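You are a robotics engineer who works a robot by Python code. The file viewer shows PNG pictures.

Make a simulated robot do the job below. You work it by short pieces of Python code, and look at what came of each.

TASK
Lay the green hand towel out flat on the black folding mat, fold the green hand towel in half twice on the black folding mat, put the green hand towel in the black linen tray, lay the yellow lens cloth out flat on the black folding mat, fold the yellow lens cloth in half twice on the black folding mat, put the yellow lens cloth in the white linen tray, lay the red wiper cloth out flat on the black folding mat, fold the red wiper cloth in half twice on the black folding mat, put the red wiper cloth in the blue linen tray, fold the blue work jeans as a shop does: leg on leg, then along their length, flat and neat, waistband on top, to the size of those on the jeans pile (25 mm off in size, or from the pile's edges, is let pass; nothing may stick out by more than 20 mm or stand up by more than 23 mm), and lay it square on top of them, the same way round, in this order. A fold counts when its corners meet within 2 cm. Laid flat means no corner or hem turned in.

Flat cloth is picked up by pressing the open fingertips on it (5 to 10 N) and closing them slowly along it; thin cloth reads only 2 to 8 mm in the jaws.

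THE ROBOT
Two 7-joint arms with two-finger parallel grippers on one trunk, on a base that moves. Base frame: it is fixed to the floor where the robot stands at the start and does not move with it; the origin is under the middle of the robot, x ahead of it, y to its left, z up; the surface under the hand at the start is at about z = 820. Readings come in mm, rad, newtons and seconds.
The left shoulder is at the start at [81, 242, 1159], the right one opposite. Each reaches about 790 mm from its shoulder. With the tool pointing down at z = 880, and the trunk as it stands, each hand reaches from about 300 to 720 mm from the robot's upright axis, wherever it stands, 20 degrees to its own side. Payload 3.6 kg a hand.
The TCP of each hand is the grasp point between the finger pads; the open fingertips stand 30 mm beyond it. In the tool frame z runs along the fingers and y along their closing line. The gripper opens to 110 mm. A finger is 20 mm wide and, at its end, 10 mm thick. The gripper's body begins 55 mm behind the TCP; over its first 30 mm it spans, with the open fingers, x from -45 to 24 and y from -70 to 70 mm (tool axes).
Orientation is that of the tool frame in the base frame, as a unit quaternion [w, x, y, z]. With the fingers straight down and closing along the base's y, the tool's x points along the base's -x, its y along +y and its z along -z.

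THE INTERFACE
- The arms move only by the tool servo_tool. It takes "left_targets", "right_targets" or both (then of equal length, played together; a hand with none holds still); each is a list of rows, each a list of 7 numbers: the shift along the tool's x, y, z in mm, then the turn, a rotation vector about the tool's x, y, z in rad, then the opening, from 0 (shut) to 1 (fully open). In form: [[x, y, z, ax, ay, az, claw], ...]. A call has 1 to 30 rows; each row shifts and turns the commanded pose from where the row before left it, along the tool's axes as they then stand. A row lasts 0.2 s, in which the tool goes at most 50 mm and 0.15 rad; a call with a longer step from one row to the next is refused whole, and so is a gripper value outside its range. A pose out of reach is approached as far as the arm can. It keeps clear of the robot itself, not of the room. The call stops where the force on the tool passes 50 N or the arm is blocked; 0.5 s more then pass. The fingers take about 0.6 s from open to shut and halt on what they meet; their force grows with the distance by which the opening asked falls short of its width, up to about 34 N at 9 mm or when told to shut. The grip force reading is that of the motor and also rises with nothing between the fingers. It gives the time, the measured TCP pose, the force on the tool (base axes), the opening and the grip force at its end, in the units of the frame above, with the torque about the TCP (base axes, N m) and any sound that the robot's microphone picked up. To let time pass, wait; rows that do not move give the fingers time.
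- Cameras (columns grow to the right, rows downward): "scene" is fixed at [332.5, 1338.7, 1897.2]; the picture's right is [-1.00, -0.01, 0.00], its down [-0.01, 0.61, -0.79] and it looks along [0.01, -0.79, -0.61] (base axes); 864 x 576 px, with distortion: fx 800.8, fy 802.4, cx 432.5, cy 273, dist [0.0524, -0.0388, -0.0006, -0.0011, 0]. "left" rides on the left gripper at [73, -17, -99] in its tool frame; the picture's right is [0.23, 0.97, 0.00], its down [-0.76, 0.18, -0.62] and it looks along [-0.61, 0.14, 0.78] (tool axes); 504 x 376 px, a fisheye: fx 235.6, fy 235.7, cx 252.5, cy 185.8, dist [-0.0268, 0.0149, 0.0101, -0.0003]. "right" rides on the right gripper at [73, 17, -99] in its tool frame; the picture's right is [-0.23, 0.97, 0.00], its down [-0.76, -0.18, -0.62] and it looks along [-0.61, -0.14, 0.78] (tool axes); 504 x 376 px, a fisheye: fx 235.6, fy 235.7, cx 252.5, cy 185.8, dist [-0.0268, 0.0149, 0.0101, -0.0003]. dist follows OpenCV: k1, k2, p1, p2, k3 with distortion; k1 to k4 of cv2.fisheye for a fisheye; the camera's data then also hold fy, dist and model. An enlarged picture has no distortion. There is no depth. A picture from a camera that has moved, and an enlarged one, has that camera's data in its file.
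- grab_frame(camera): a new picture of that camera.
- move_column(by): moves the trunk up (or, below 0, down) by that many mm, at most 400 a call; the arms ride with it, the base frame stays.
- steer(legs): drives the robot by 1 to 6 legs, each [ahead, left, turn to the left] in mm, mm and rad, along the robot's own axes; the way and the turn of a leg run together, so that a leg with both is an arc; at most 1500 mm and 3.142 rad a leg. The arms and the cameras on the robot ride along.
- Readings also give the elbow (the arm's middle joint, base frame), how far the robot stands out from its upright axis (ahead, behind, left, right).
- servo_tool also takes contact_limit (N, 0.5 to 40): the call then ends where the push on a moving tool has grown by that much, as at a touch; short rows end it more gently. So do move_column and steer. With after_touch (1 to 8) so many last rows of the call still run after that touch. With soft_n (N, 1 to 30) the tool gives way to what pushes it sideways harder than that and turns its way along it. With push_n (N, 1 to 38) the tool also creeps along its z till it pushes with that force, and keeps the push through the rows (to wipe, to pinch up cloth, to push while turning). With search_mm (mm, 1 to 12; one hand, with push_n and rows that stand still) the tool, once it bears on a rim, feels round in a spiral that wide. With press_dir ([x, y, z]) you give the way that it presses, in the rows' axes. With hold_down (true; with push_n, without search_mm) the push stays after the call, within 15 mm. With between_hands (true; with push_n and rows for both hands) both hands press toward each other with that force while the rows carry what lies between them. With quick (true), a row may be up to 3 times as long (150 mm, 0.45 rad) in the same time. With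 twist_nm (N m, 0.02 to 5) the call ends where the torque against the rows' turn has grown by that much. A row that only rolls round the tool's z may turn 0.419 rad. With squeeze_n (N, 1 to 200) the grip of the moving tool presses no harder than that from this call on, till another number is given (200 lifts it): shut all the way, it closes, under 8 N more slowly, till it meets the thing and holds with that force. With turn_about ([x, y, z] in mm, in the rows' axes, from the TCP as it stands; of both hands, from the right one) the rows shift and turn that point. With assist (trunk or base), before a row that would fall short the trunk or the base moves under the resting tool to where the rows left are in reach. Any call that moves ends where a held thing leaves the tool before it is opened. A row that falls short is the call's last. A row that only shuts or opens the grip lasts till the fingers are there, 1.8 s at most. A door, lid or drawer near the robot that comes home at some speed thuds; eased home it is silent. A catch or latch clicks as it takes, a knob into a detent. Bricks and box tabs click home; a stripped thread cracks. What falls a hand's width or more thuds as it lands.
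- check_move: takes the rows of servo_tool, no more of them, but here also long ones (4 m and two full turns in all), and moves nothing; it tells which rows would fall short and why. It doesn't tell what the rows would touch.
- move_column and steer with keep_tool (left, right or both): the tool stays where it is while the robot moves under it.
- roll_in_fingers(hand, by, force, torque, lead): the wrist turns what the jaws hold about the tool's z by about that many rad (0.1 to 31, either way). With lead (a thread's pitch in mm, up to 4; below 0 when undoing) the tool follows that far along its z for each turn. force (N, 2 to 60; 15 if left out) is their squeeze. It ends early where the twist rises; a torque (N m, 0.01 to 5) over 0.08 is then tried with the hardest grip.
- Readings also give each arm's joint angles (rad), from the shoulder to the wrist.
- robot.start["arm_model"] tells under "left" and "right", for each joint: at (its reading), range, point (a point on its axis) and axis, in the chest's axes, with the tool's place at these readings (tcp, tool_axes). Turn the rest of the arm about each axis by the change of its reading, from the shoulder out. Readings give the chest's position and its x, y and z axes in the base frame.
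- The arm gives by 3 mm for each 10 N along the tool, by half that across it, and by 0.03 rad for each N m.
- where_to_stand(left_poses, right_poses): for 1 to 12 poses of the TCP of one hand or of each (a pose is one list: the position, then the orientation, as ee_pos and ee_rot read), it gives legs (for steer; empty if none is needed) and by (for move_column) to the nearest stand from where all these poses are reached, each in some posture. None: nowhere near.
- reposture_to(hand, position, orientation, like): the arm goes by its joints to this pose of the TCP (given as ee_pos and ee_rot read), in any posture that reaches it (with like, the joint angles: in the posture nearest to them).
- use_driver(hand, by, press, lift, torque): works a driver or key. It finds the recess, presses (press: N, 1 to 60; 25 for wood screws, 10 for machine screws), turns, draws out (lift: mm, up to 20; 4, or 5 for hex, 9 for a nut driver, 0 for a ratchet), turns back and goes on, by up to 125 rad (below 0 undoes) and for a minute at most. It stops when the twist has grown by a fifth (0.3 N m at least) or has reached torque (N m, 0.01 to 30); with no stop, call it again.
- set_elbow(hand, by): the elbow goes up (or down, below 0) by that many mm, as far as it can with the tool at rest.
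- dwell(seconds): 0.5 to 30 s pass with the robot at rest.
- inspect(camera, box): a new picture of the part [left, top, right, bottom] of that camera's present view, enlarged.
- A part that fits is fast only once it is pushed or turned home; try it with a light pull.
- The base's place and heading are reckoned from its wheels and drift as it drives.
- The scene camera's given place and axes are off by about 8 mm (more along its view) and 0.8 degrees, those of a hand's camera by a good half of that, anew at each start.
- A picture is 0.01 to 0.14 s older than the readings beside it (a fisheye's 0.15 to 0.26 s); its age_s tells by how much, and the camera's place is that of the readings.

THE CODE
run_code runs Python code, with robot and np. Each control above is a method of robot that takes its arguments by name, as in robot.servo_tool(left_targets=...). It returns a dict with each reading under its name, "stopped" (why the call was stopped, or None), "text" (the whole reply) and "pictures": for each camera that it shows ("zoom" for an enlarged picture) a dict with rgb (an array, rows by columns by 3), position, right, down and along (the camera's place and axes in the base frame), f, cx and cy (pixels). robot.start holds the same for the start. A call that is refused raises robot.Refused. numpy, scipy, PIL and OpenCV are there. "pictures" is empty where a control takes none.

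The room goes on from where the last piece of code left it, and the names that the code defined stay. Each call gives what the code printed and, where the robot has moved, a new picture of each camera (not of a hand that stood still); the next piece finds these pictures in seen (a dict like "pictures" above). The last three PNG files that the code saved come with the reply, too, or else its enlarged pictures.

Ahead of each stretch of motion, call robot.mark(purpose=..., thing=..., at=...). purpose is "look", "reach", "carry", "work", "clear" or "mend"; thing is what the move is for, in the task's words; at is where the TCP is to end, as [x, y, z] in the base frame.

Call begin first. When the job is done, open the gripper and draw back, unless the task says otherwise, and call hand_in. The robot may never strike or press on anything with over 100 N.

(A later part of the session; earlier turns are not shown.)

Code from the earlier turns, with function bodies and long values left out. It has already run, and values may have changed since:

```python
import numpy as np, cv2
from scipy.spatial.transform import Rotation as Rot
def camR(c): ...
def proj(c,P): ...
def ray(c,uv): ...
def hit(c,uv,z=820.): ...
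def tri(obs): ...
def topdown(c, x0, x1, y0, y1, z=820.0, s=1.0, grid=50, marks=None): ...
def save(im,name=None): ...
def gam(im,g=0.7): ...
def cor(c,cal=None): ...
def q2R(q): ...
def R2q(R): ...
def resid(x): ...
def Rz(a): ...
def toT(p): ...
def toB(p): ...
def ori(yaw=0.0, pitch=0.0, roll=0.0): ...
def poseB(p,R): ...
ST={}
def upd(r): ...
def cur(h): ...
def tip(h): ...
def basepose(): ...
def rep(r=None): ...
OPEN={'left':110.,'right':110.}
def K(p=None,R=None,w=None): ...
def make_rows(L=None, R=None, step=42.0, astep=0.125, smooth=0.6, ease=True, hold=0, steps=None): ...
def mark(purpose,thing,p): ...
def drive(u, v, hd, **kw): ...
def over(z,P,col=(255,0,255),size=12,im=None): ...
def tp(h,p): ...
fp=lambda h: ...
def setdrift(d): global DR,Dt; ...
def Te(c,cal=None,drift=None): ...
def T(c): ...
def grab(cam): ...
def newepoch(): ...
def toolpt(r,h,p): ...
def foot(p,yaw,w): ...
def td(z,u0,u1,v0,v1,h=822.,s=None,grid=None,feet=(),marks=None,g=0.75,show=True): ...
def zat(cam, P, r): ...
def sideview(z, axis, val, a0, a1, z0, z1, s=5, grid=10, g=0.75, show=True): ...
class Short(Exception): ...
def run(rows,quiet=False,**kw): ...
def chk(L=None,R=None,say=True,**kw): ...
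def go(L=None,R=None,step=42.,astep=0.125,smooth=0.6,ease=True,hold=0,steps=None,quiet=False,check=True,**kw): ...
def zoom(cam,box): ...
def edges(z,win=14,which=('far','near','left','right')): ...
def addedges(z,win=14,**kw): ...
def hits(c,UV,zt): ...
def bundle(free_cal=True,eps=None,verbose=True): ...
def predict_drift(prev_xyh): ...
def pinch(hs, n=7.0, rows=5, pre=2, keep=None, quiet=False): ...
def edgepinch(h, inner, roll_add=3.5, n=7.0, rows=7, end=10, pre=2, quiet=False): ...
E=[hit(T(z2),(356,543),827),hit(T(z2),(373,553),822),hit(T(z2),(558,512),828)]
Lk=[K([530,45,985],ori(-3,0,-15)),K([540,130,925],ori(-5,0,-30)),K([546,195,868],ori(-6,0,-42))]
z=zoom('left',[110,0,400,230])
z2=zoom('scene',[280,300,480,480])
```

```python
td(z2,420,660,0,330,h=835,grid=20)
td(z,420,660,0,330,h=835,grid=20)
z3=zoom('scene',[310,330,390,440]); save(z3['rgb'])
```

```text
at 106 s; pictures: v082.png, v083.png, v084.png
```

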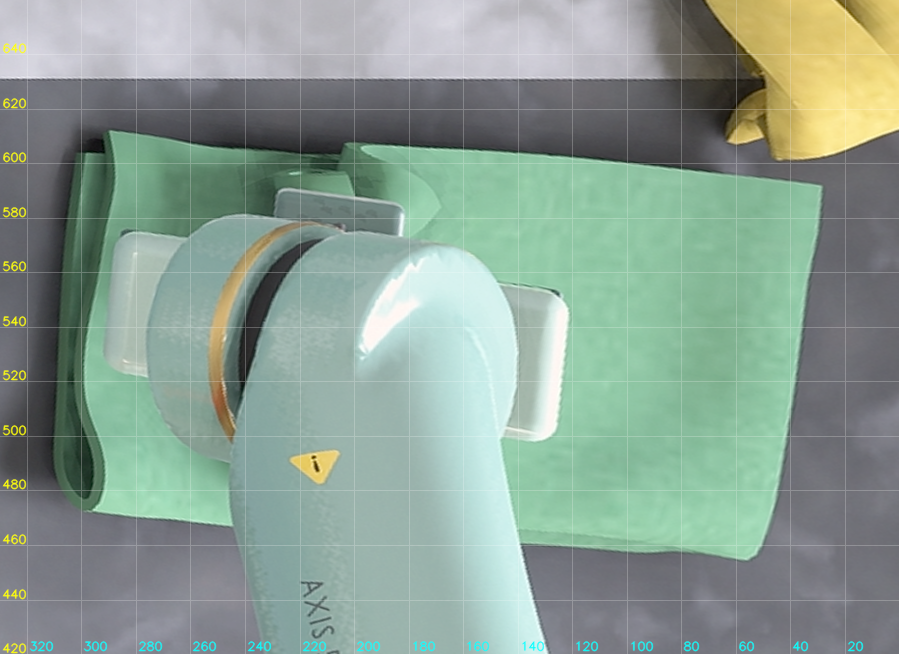

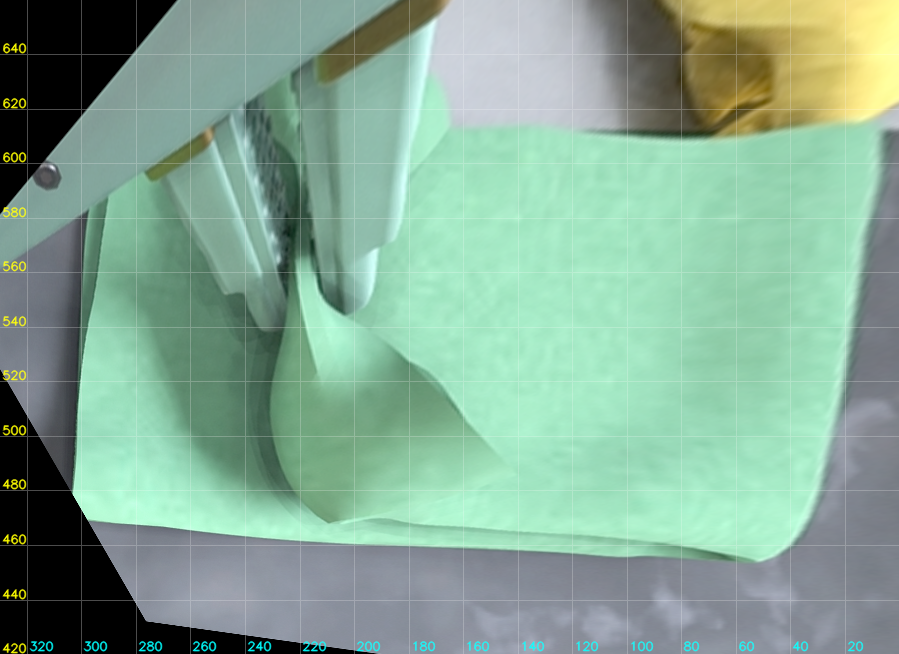

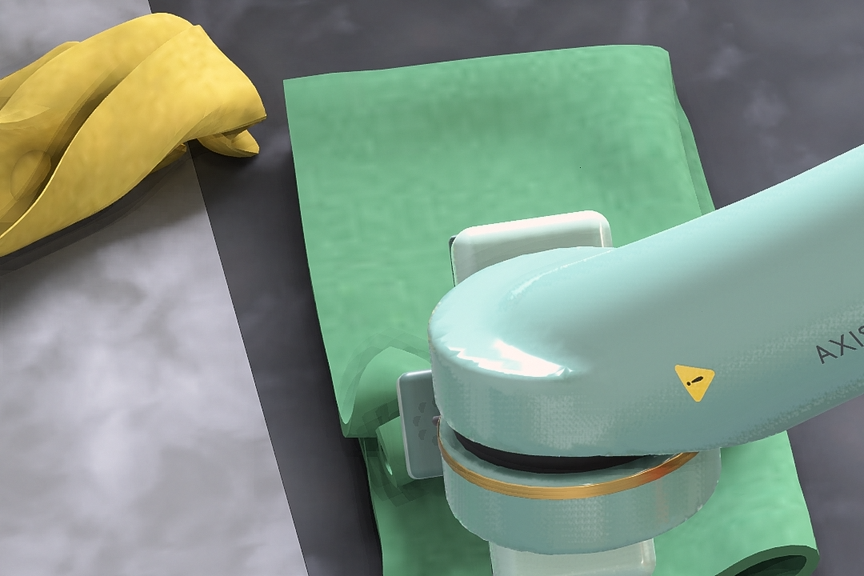

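```python
r=go(L=[K([545,246,842],ori(-2,0,-42))],step=10,hold=1)
z=zoom('left',[110,0,400,230]); z2=zoom('scene',[280,300,480,480])
td(z2,420,660,0,330,h=835,grid=20); td(z,420,660,0,330,h=835,grid=20);
```

```text
L tip [544.6 247.  842.3] z-ax [-0.02 -0.67 -0.74] yaw -2 w 6.9 F [ 0.3 -0.5  0.6] grip 20.0 elb [ 337.  451. 1193.]
R tip [ 192.6 -416.8 1058.5] z-ax [-0.01  0.   -1.  ] yaw -39 w 39.8 F [0.7 0.1 0.6] grip 0.0 elb [ -73. -520. 1330.]
t 107.2 base [-15.456  21.106  -0.51 ]
at 107 s; pictures: scene, left, v085.png, v086.png
```

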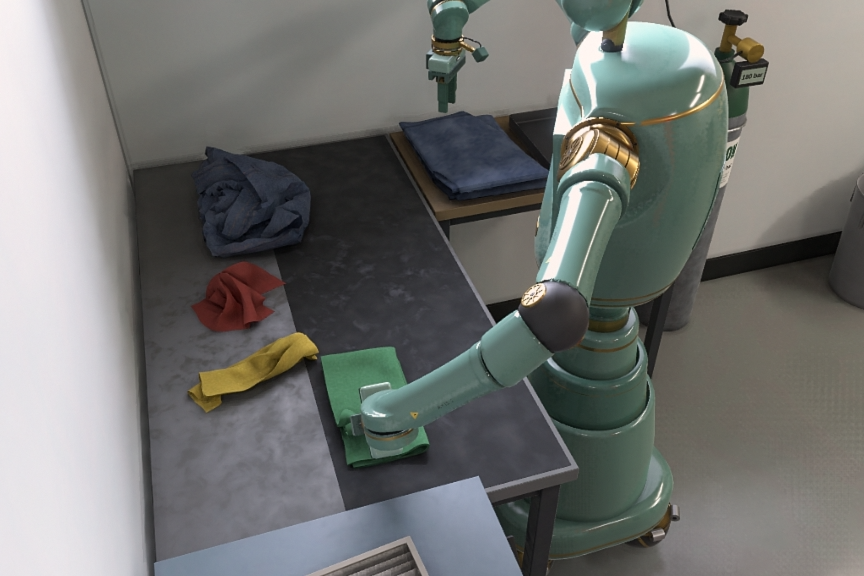

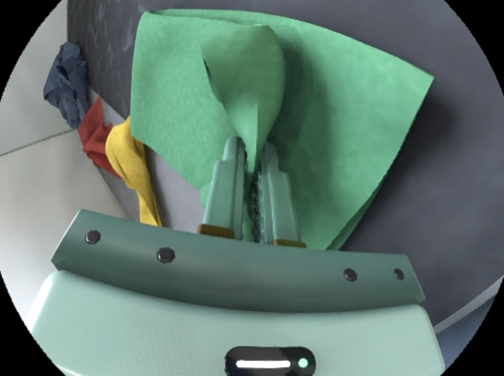

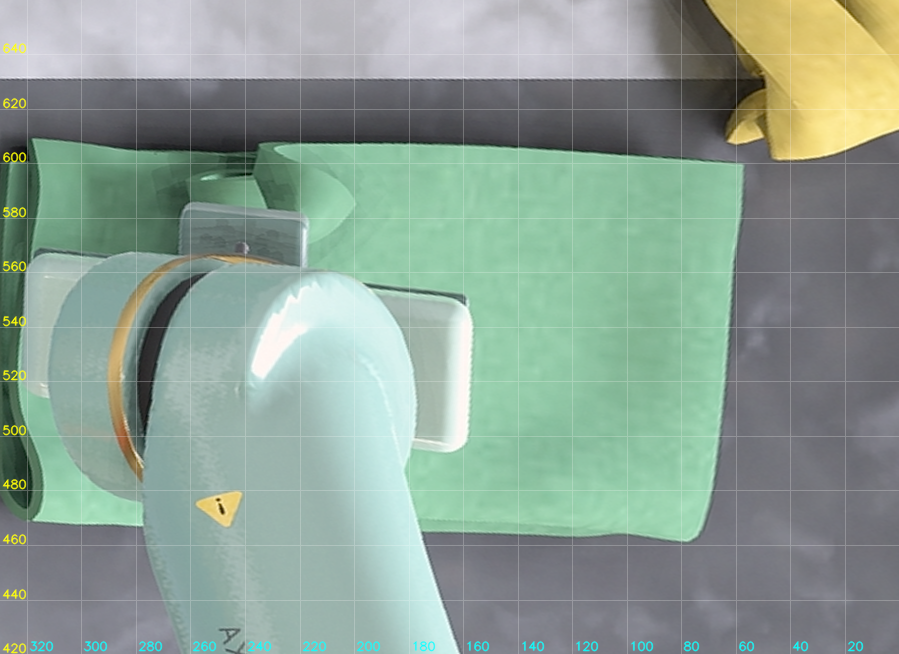

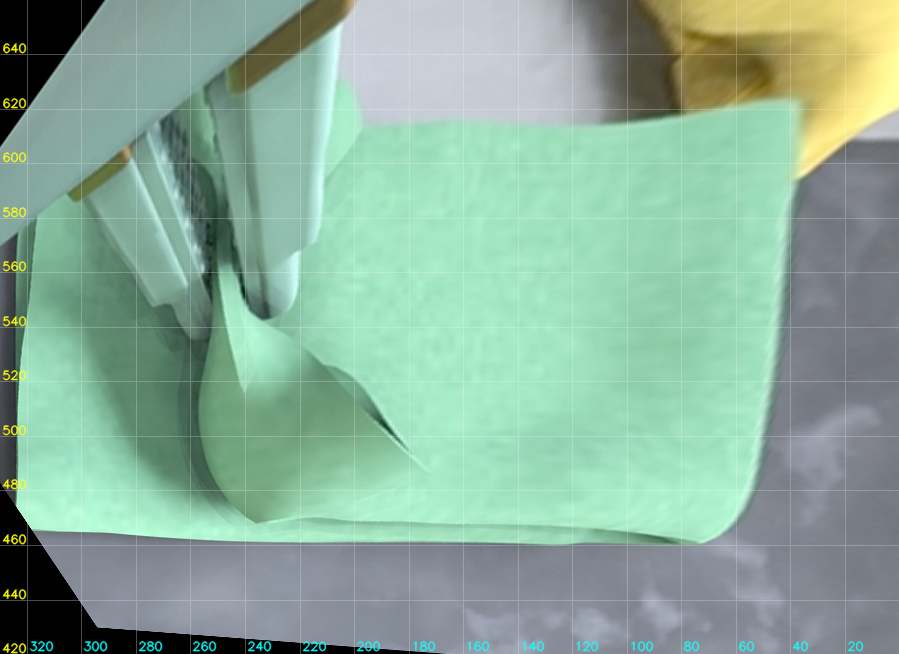

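```python
r=go(L=[K([545,243,888]),K([545,263,886]),K([544,269,848])],step=14,smooth=0.4,hold=1)
z=zoom('left',[110,0,400,230]); z2=zoom('scene',[290,310,490,490])
td(z2,420,660,30,360,h=835,grid=20); td(z,420,660,30,360,h=835,grid=20);
```

```text
L tip [544.1 269.8 848.9] z-ax [-0.03 -0.67 -0.74] yaw -2 w 6.9 F [-0.5 -0.5 -0.4] grip 19.9 elb [ 274.  450. 1088.]
R tip [ 192.7 -416.6 1058.6] z-ax [-0.01  0.   -1.  ] yaw -39 w 39.8 F [ 0.1 -0.3  0.1] grip 0.0 elb [ -73. -520. 1330.]
t 111.3 base [-15.456  21.106  -0.51 ]
at 111 s; pictures: scene, left, v087.png, v088.png
```

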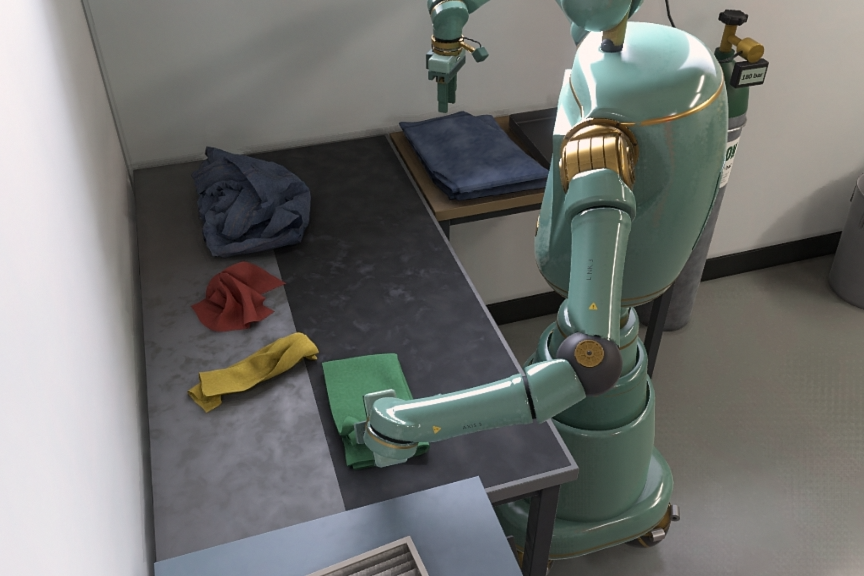

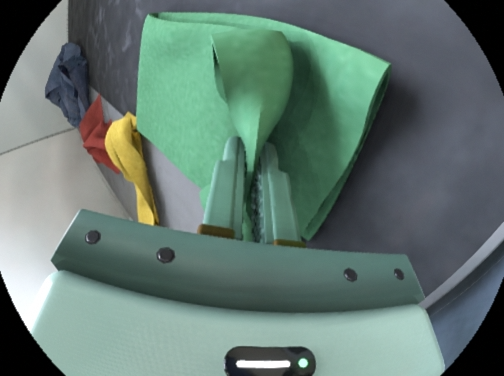

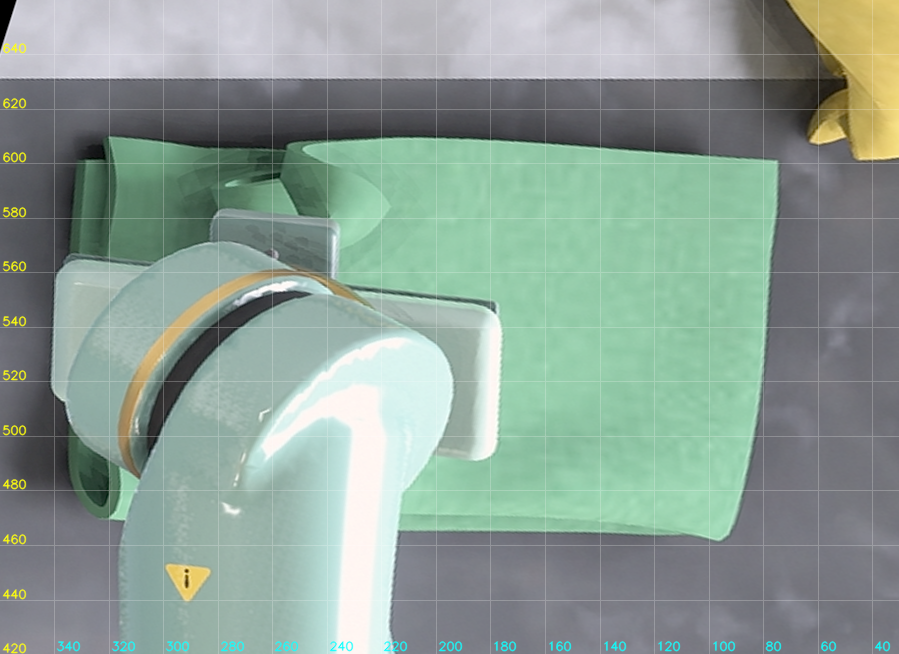

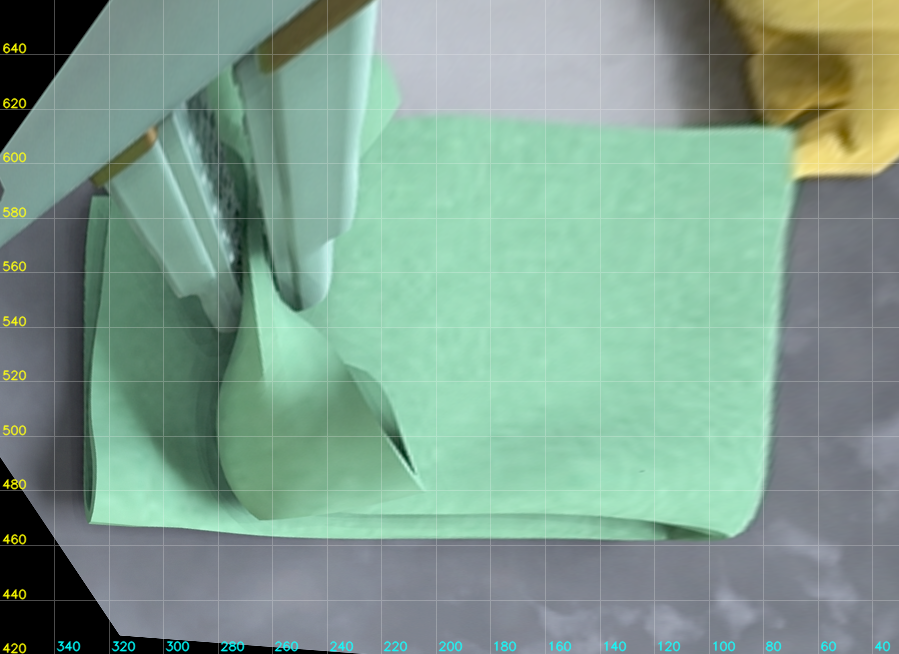

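```python
mark('clear','green hand towel',[540,285,930])
r=go(L=[K([544,274,854],None,26),K([544,305,878],ori(-2,0,-25),36),K([530,290,935],ori(-2,0,0),50)],steps=[10,20,30],smooth=0.3,ease=False,hold=1)
z=zoom('left',[80,0,380,220]); z2=zoom('scene',[310,340,460,480]); save(z2['rgb'])
td(z,420,660,30,360,h=835,grid=20);
```

```text
L tip [530.7 288.7 934.1] z-ax [ 0.01  0.   -1.  ] yaw -2 w 49.8 F [-0.1 -0.2  0. ] grip 0.1 elb [ 315.  472. 1207.]
R tip [ 194.4 -416.9 1059. ] z-ax [-0.01  0.   -1.  ] yaw -39 w 39.8 F [ 0.1 -0.3 -0.5] grip 0.1 elb [ -73. -520. 1330.]
t 113.2 base [-15.456  21.106  -0.51 ]
at 113 s; pictures: scene, left, v089.png, v090.png
```

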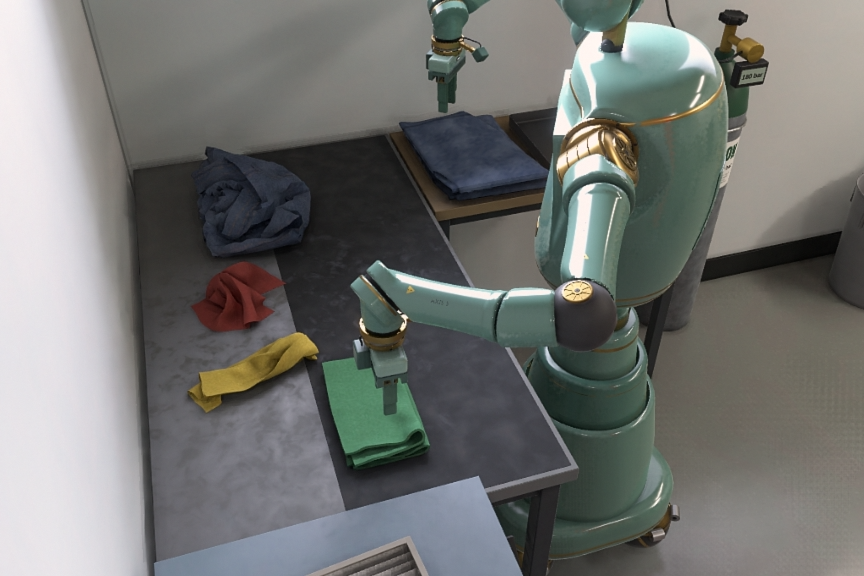

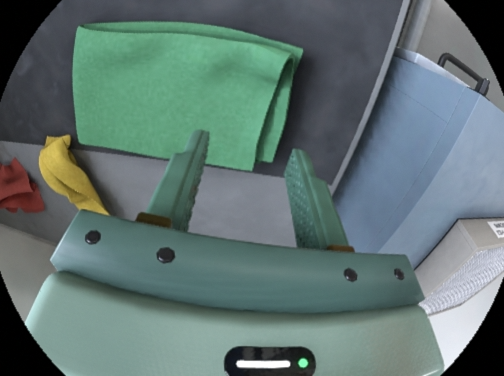

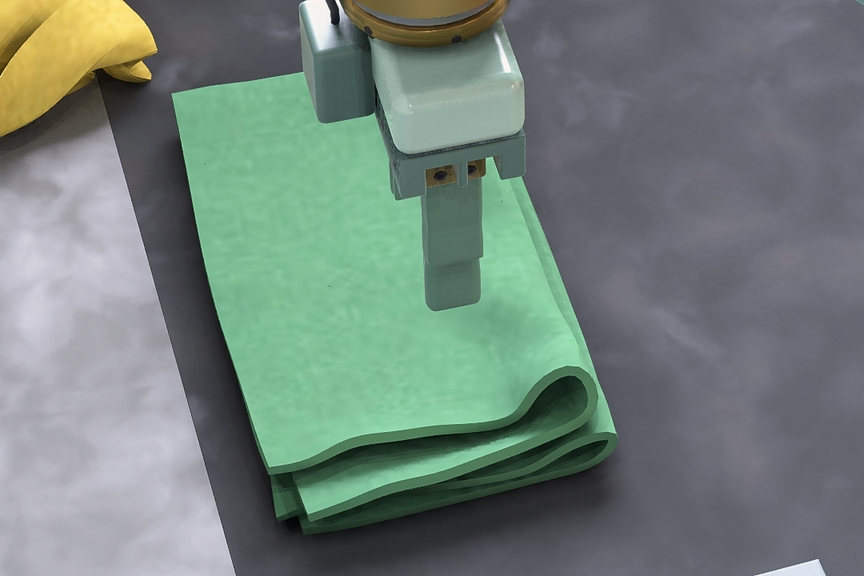

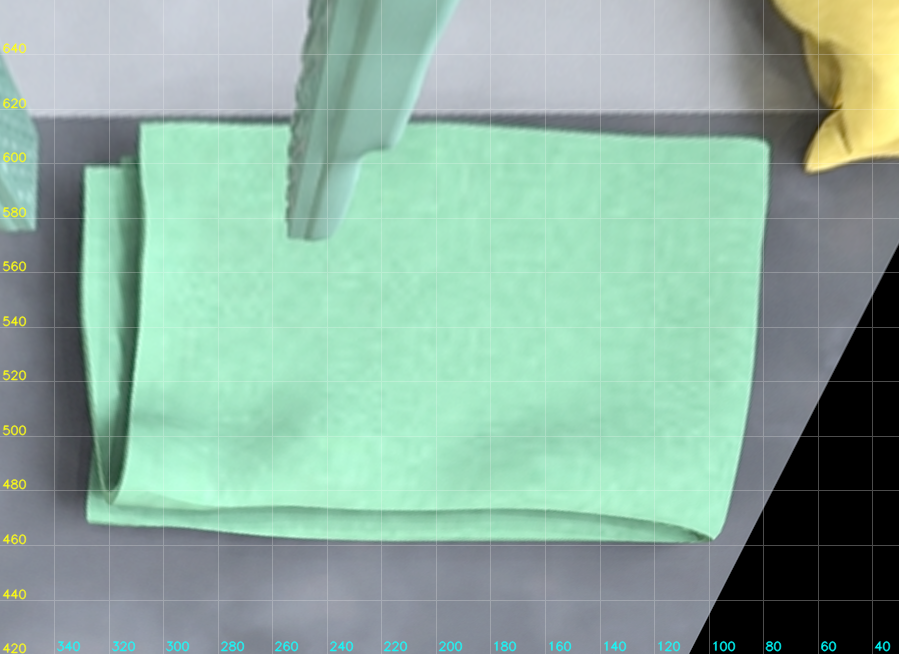

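```python
zs=zoom('scene',[335,440,385,475]); save(zs['rgb'])
zl_=zoom('left',[235,130,295,185]); save(zl_['rgb'])
```

```text
at 113 s; pictures: v091.png, v092.png
```

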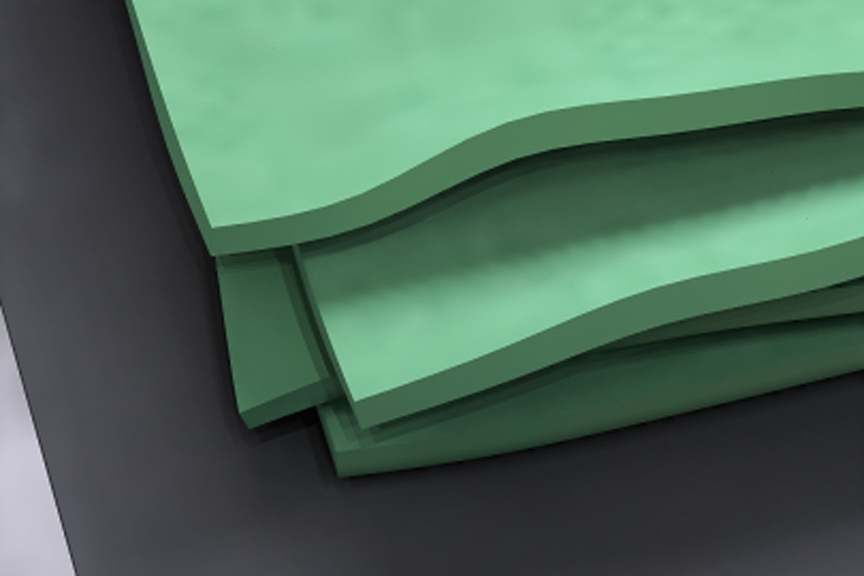

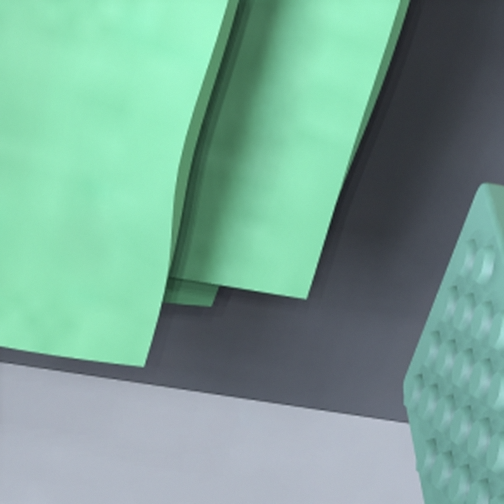

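```python
c4=tri([(T(zs),(211,228)),(T(zl_),(146,367))]); c3=tri([(T(zs),(354,402)),(T(zl_),(307,299))]); c2=tri([(T(zs),(241,412)),(T(zl_),(212,306))])
print(c4,c3,c2); c1=hit(T(zs),(336,452),823); print(c1)
Cs=np.array([c1,c2[0],c3[0],c4[0]]); print(np.linalg.norm(Cs[:,None,:2]-Cs[None,:,:2],axis=2).round(1)); print(np.linalg.norm(Cs[:,None]-Cs[None],axis=2).round(1))
```

```text
(array([607.5596, 306.4542, 847.2944]), [1.3547491042957156, 1.354749104295894]) (array([597.2685, 327.4846, 839.5622]), [1.2650242489236072, 1.2650242489236776]) (array([607.837 , 316.6195, 828.7704]), [1.1988303358192882, 1.1988303358193064])
[599.3561 319.3749 823.    ]
[[ 0.   8.9  8.4 15.3]
 [ 8.9  0.  15.2 10.2]
 [ 8.4 15.2  0.  23.4]
 [15.3 10.2 23.4  0. ]]
[[ 0.  10.6 18.6 28.7]
 [10.6  0.  18.6 21.1]
 [18.6 18.6  0.  24.7]
 [28.7 21.1 24.7  0. ]]
at 113 s; pictures: none, as the robot has not moved
```

```python
sideview(zoom('scene',[335,415,435,480]),'v',308,460,620,810,890)
mark('mend','green hand towel',[580,293,849])
r=go(L=[K([570,305,890],ori(-2,0,-30),30),K([580,304,856],ori(-2,0,-41),30),K([580,293,849])],steps=[30,20,10],smooth=0.3)
z=zoom('left',[170,60,370,220]); save(z['rgb'])
```

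```text
L tip [578.5 292.5 849. ] z-ax [-0.03 -0.66 -0.76] yaw -1 w 30.3 F [-0.5 -0.5  0.8] grip 0.1 elb [ 312.  436. 1109.]
R tip [ 194.5 -417.1 1058.9] z-ax [-0.01  0.   -1.  ] yaw -39 w 39.8 F [0.  0.3 0.1] grip 0.1 elb [ -73. -520. 1330.]
t 115.5 base [-15.456  21.106  -0.51 ]
at 115 s; pictures: scene, left, v093.png, v094.png
```

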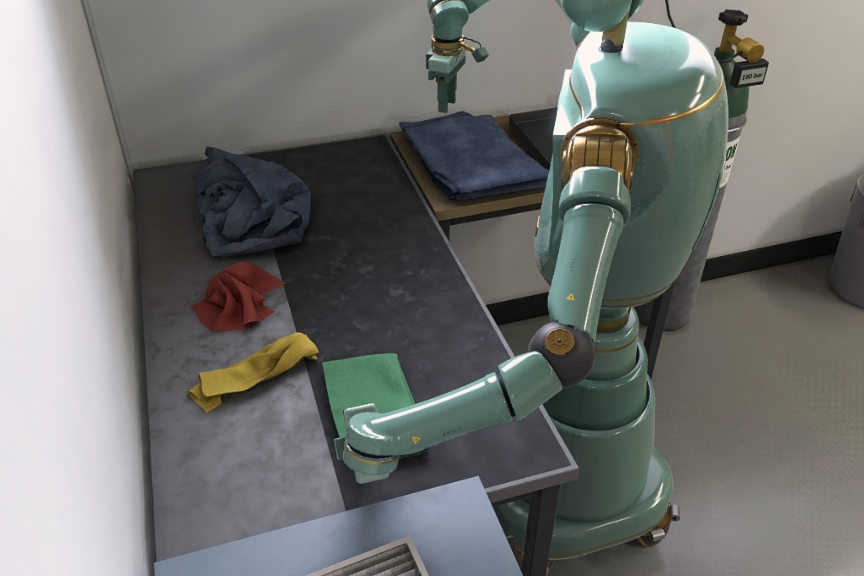

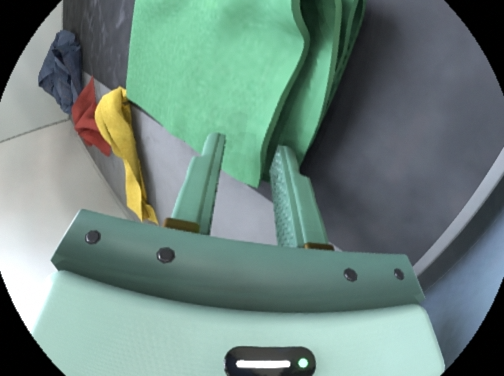

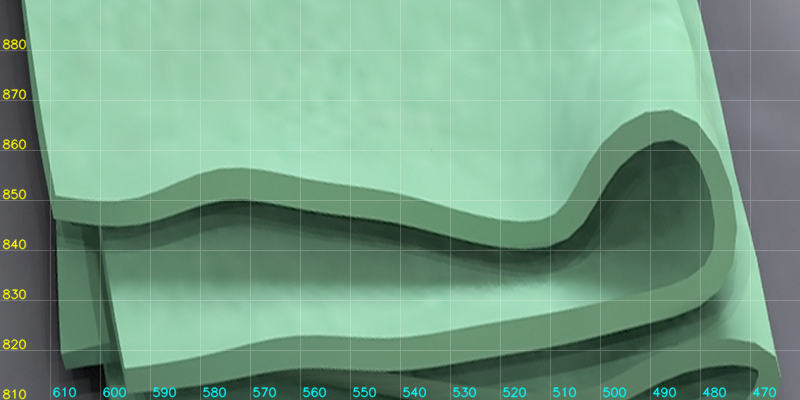

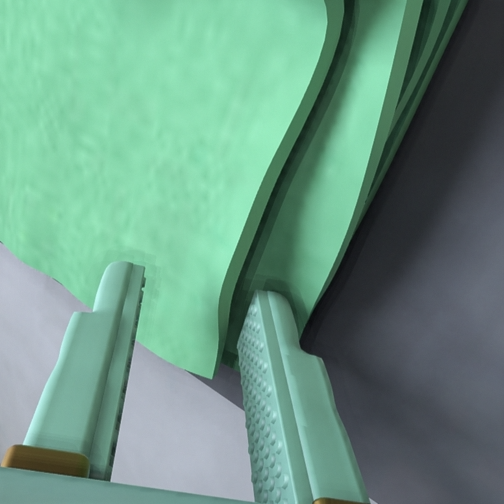

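```python
r=go(L=[K([579,293,851],None,0)],steps=[1.0],ease=False,hold=1,quiet=True)
print(ST['left_width'],ST['left_finger_force'])
r=go(L=[K([575,309,853])],step=8,hold=1)
z=zoom('left',[170,60,370,220]); save(z['rgb'])
```

```text
2.7 33.9
L tip [575.1 309.9 853.6] z-ax [-0.03 -0.66 -0.75] yaw -1 w 2.7 F [-0.3  0.   0.2] grip 34.1 elb [ 305.  444. 1117.]
R tip [ 194.3 -417.2 1058.9] z-ax [-0.01  0.   -1.  ] yaw -39 w 39.8 F [-0.1 -0.1 -0.4] grip 0.0 elb [ -73. -520. 1330.]
t 117.7 base [-15.456  21.106  -0.51 ]
at 118 s; pictures: scene, left, v095.png
```

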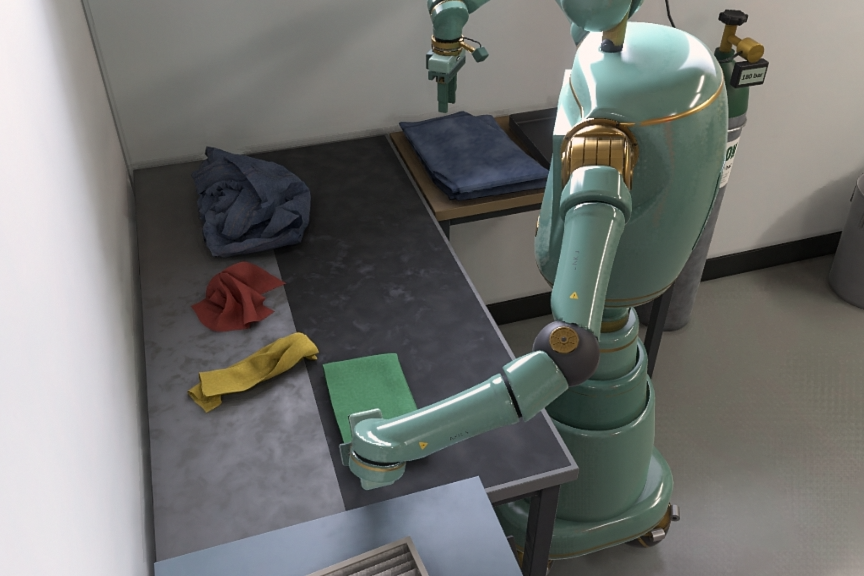

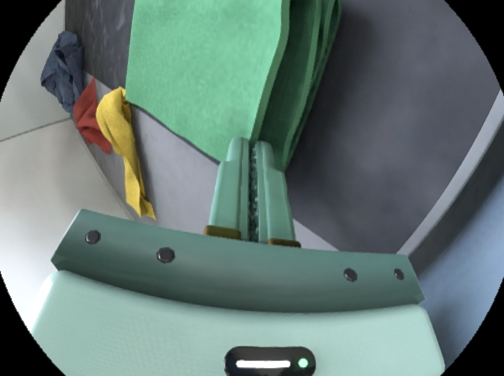

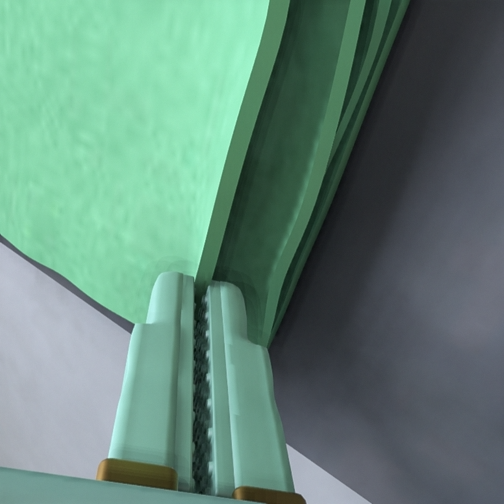

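```python
c_=T(z)
for name,uv,h in (('L4',(215,265),853),('L4',(262,60),853),('L3',(283,275),839),('L3',(345,80),840),('L1',(272,342),822),('L1',(395,40),822)):
    print(name,hit(c_,uv,h).round(1))
td(z,520,620,270,350,h=838)
z2=zoom('scene',[310,340,460,490]); save(z2['rgb'])
```

```text
L4 [560.6 314.7 853. ]
L4 [512.3 313.7 853. ]
L3 [560.2 328.5 839. ]
L3 [512.1 327.8 840. ]
L1 [591.7 324.9 822. ]
L1 [502.6 328.3 822. ]
at 118 s; pictures: v096.png, v097.png
```

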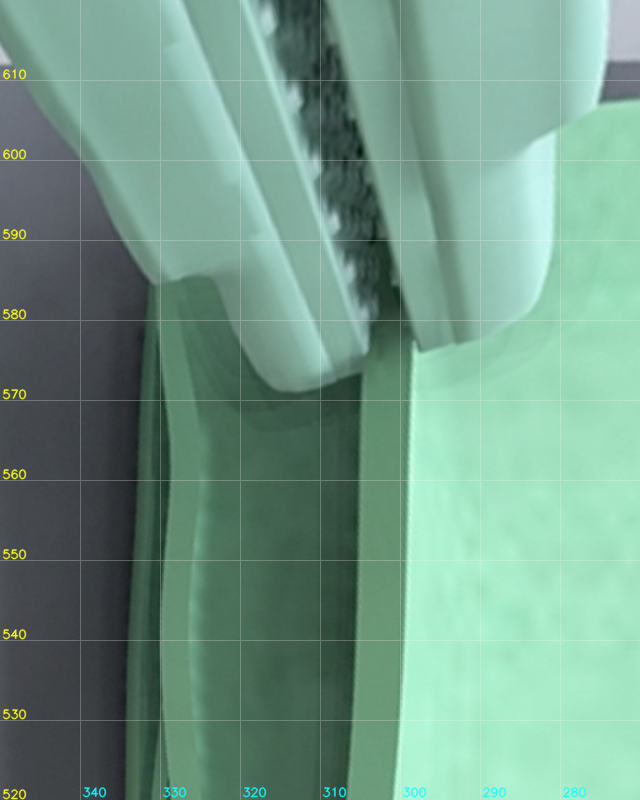

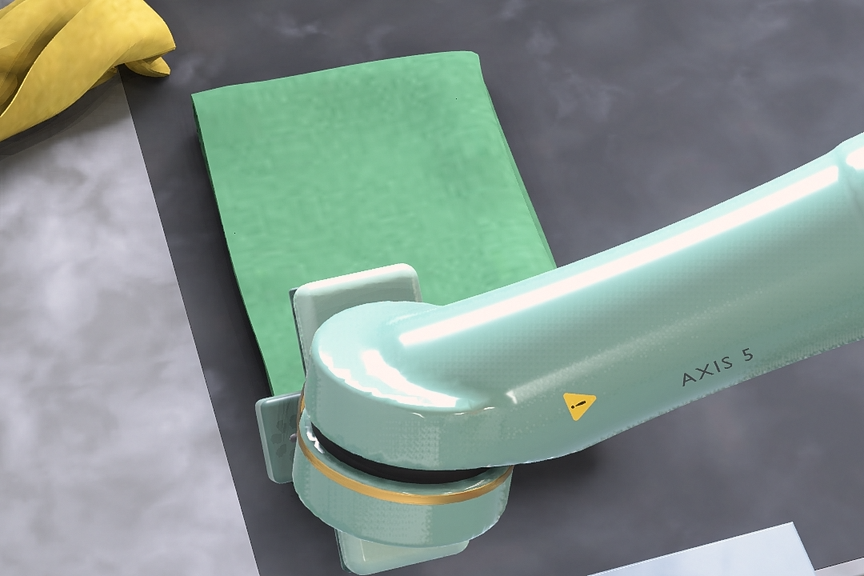

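```python
r=go(L=[K([574,318,851])],step=6,quiet=True)
r=go(L=[K([574,320,853],None,16),K([572,333,866],ori(-2,0,-30),24),K([545,300,925],ori(-2,0,0),70)],steps=[10,16,32],smooth=0.3,ease=False,hold=1)
zs=zoom('scene',[335,440,385,475]); save(zs['rgb'])
zl_=zat('left',[600,322,835],25); save(zl_['rgb'])
z=zoom('left',[60,0,380,220]); td(z,440,640,60,360,h=838,grid=20);
```

```text
L tip [545.  301.4 925.3] z-ax [ 0.01  0.01 -1.  ] yaw -2 w 69.5 F [-0.1  0.9 -0.5] grip 0.0 elb [ 321.  469. 1215.]
R tip [ 194.3 -416.8 1059.1] z-ax [-0.01  0.   -1.  ] yaw -39 w 39.8 F [-0.6  0.1  1.1] grip 0.2 elb [ -73. -520. 1330.]
t 120.5 base [-15.456  21.106  -0.51 ]
at 121 s; pictures: scene, left, v098.png, v099.png, v100.png
```

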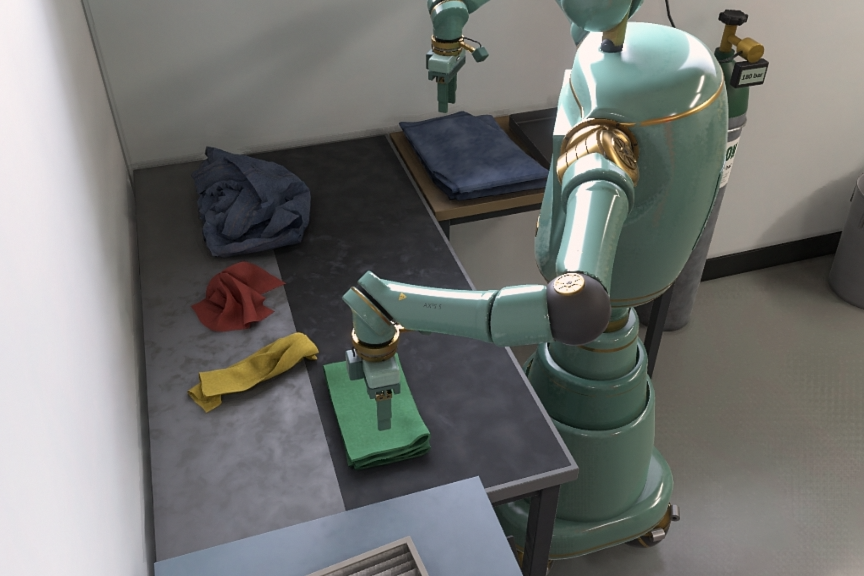

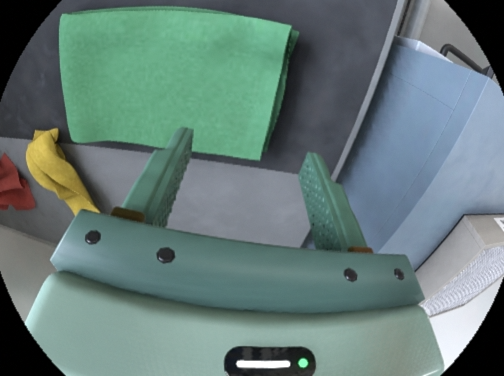

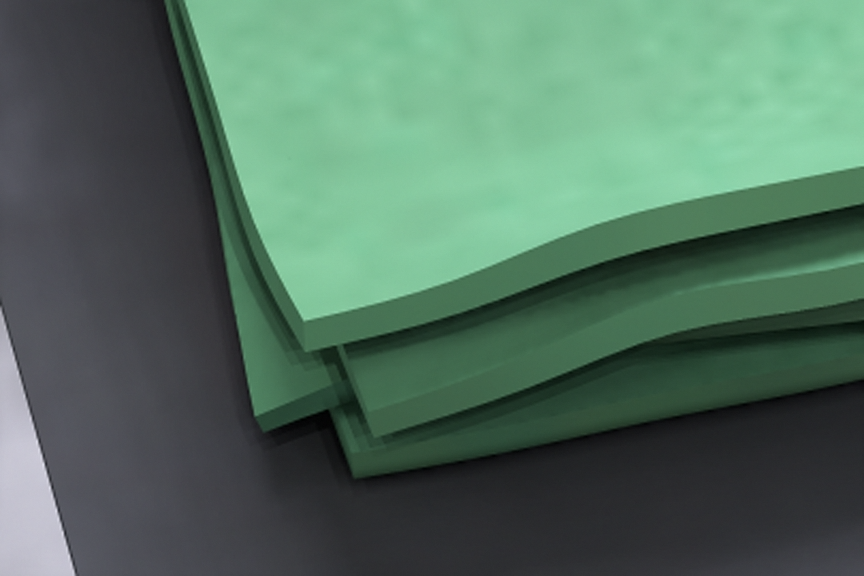

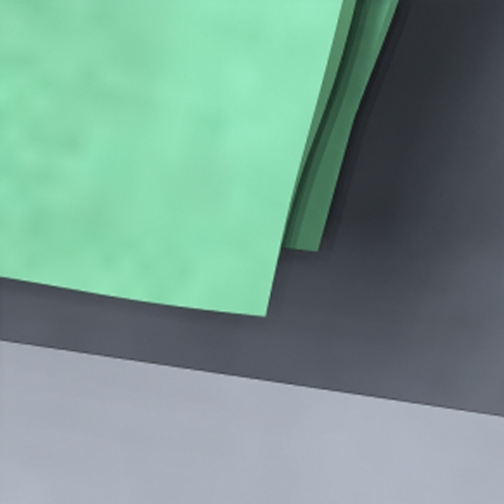

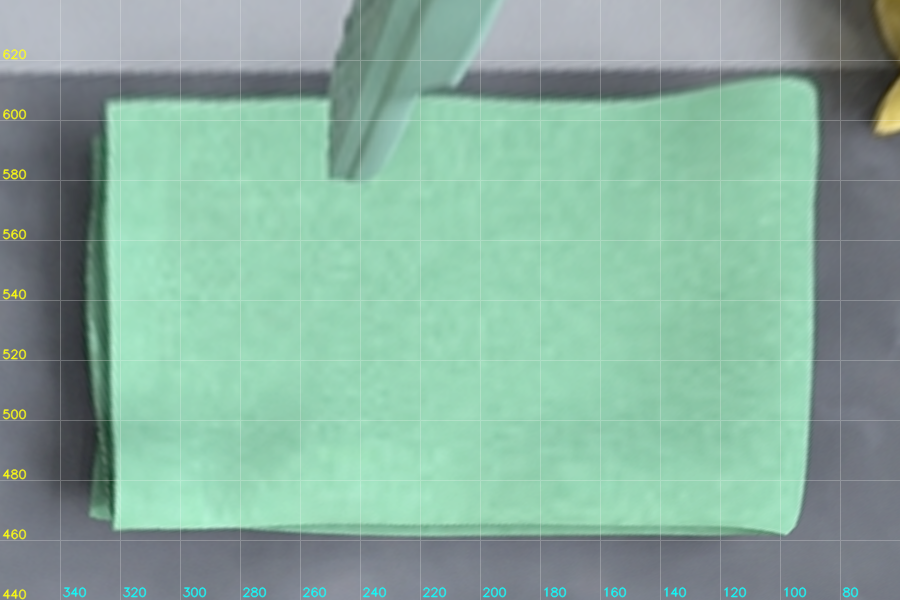

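```python
lib14=r'''
def rows_from(h,poses):
    p0,R0_=cur(h); rows=[]
    for t,Rm,w in poses:
        p=np.array(t,float)-30*Rm[:,2]
        rows.append([*map(float,R0_.T@(p-p0)),*map(float,Rot.from_matrix(R0_.T@Rm).as_rotvec()),min(max(w/110.,0),1)]); p0,R0_=p,Rm
    return rows
def edge_pose(Pin,yaw,side,w,hgt,maxtilt=20):
    # Pin: place of the inner pad's lower edge; side: +1 if the outer finger is the tool's +y finger
    phi=min(np.degrees(np.arcsin(min(hgt/(w+10),.9))),maxtilt); R=ori(yaw,0,-side*phi)
    return np.array(Pin,float)+side*w/2*R[:,1],R
def edge_rows(h,yaw,side,hgt,wend,n=7,pre=2,maxtilt=20):
    w0=OPEN[h]; p,R=cur(h); Pin=tip(h)-side*w0/2*R[:,1]; poses=[]
    for w in [w0]*pre+[w0*(1-(i+1)/n) for i in range(n)]+[0,0]:
        t,Rm=edge_pose(Pin,yaw,side,max(w,wend),hgt,maxtilt); poses.append((t,Rm,w))
    rows=rows_from(h,poses)
    for i in range(pre): rows[i][:6]=[0]*6
    return rows
'''
open('lib.py','a').write(lib14); exec(lib14)
c4=tri([(T(zs),(303,321)),(T(zl_),(266,317))])[0]; c3=tri([(T(zs),(368,410)),(T(zl_),(318,251))])[0]
print(c4,c3,hit(T(zs),(256,417),828.5),hit(T(zs),(351,453),823))
t,Rm=edge_pose([553,265,834],0,1,70,10)
mark('reach','green hand towel',t)
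r=go(L=[K(t+[0,0,30],Rm,70),K(t,Rm,70)],step=24,smooth=0.3)
r=run({'left_targets':edge_rows('left',0,1,10,16,n=8,pre=3)},push_n=8)
z=zoom('left',[130,0,380,240]); save(z['rgb'])
z2=zoom('scene',[310,340,460,490]); save(z2['rgb'])
```

```text
[601.0352 322.4282 848.2938] [595.8135 328.5715 838.8356] [607.2263 316.5037 828.5   ] [597.8394 319.9955 823.    ]
L tip [553.2 297.1 830.8] z-ax [-0.   -0.13 -0.99] yaw -0 w 69.5 F [0.9 0.3 2.7] grip 0.5 elb [ 367.  428. 1247.]
R tip [ 194.2 -417.2 1059. ] z-ax [-0.01  0.   -1.  ] yaw -39 w 39.8 F [-0.9  0.2 -0.2] grip 0.1 elb [ -73. -520. 1330.]
t 122.0 base [-15.456  21.106  -0.51 ]
L tip [552.4 269.9 831.3] z-ax [-0.   -0.35 -0.94] yaw 0 w 9.8 F [-1.   1.4  6.9] grip 33.0 elb [ 363.  434. 1233.]
R tip [ 192.7 -416.3 1057.9] z-ax [-0.01  0.   -1.  ] yaw -39 w 39.8 F [-0.5 -0.3  0. ] grip 0.2 elb [ -73. -520. 1330.]
t 124.7 base [-15.456  21.106  -0.51 ]
at 125 s; pictures: scene, left, v101.png, v102.png
```

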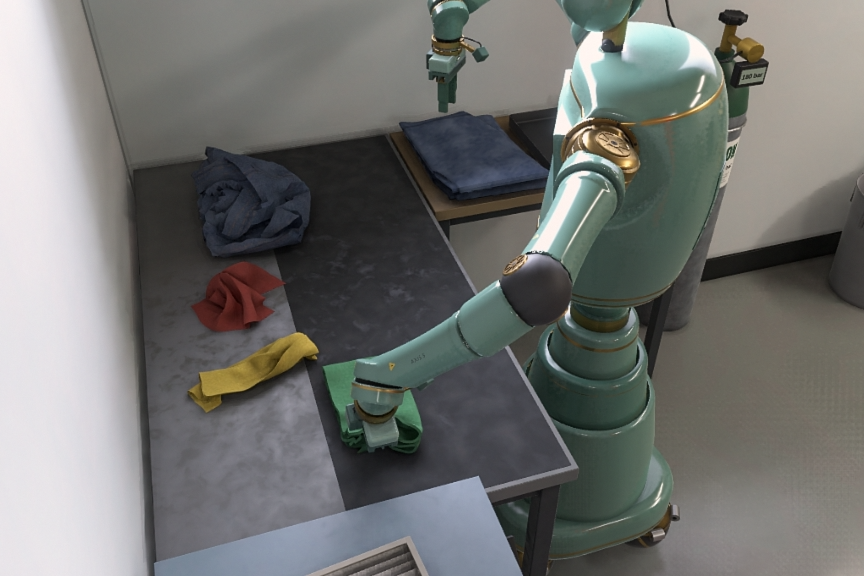

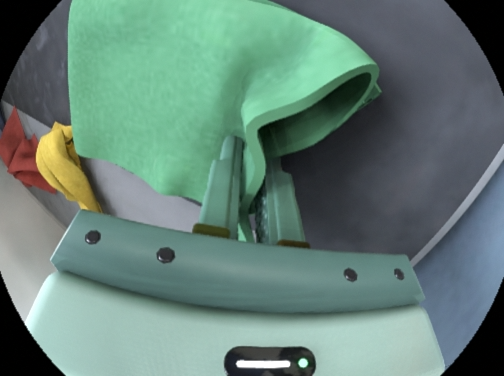

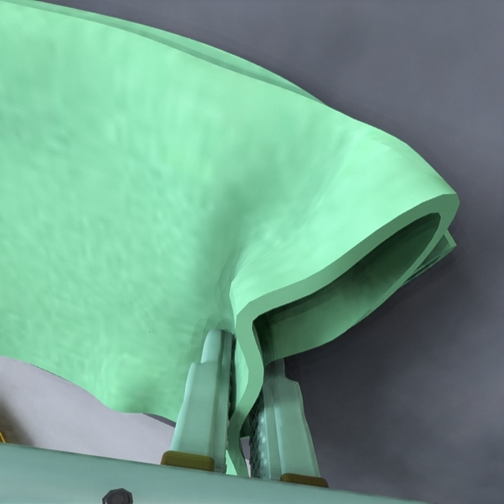

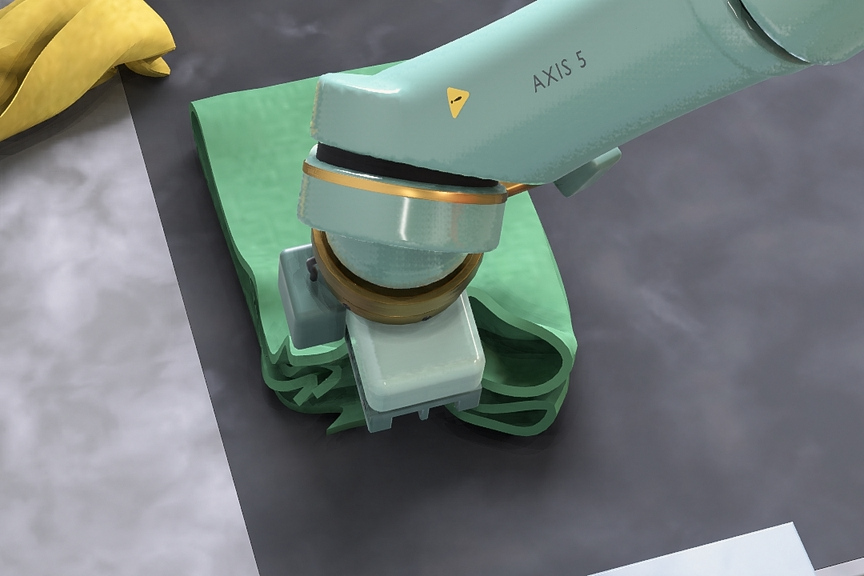

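```python
mark('carry','green hand towel',[540,190,1075])
r=go(L=[K([551,262,860],ori(0,0,-16)),K([548,240,900],ori(0,0,-8))],step=20)
z=zoom('left',[130,0,380,240]); save(z['rgb'])
z2=zoom('scene',[310,340,460,490]); save(z2['rgb'])
```

```text
L tip [548.8 240.1 897.4] z-ax [-0.   -0.13 -0.99] yaw 0 w 9.0 F [-0.4  0.  -0.4] grip 29.8 elb [ 366.  428. 1271.]
R tip [ 194.3 -417.6 1059.1] z-ax [-0.01  0.   -1.  ] yaw -39 w 39.8 F [-0.7 -0.5  0.1] grip 0.1 elb [ -71. -518. 1333.]
t 126.2 base [-15.456  21.106  -0.51 ]
at 126 s; pictures: scene, left, v103.png, v104.png
```

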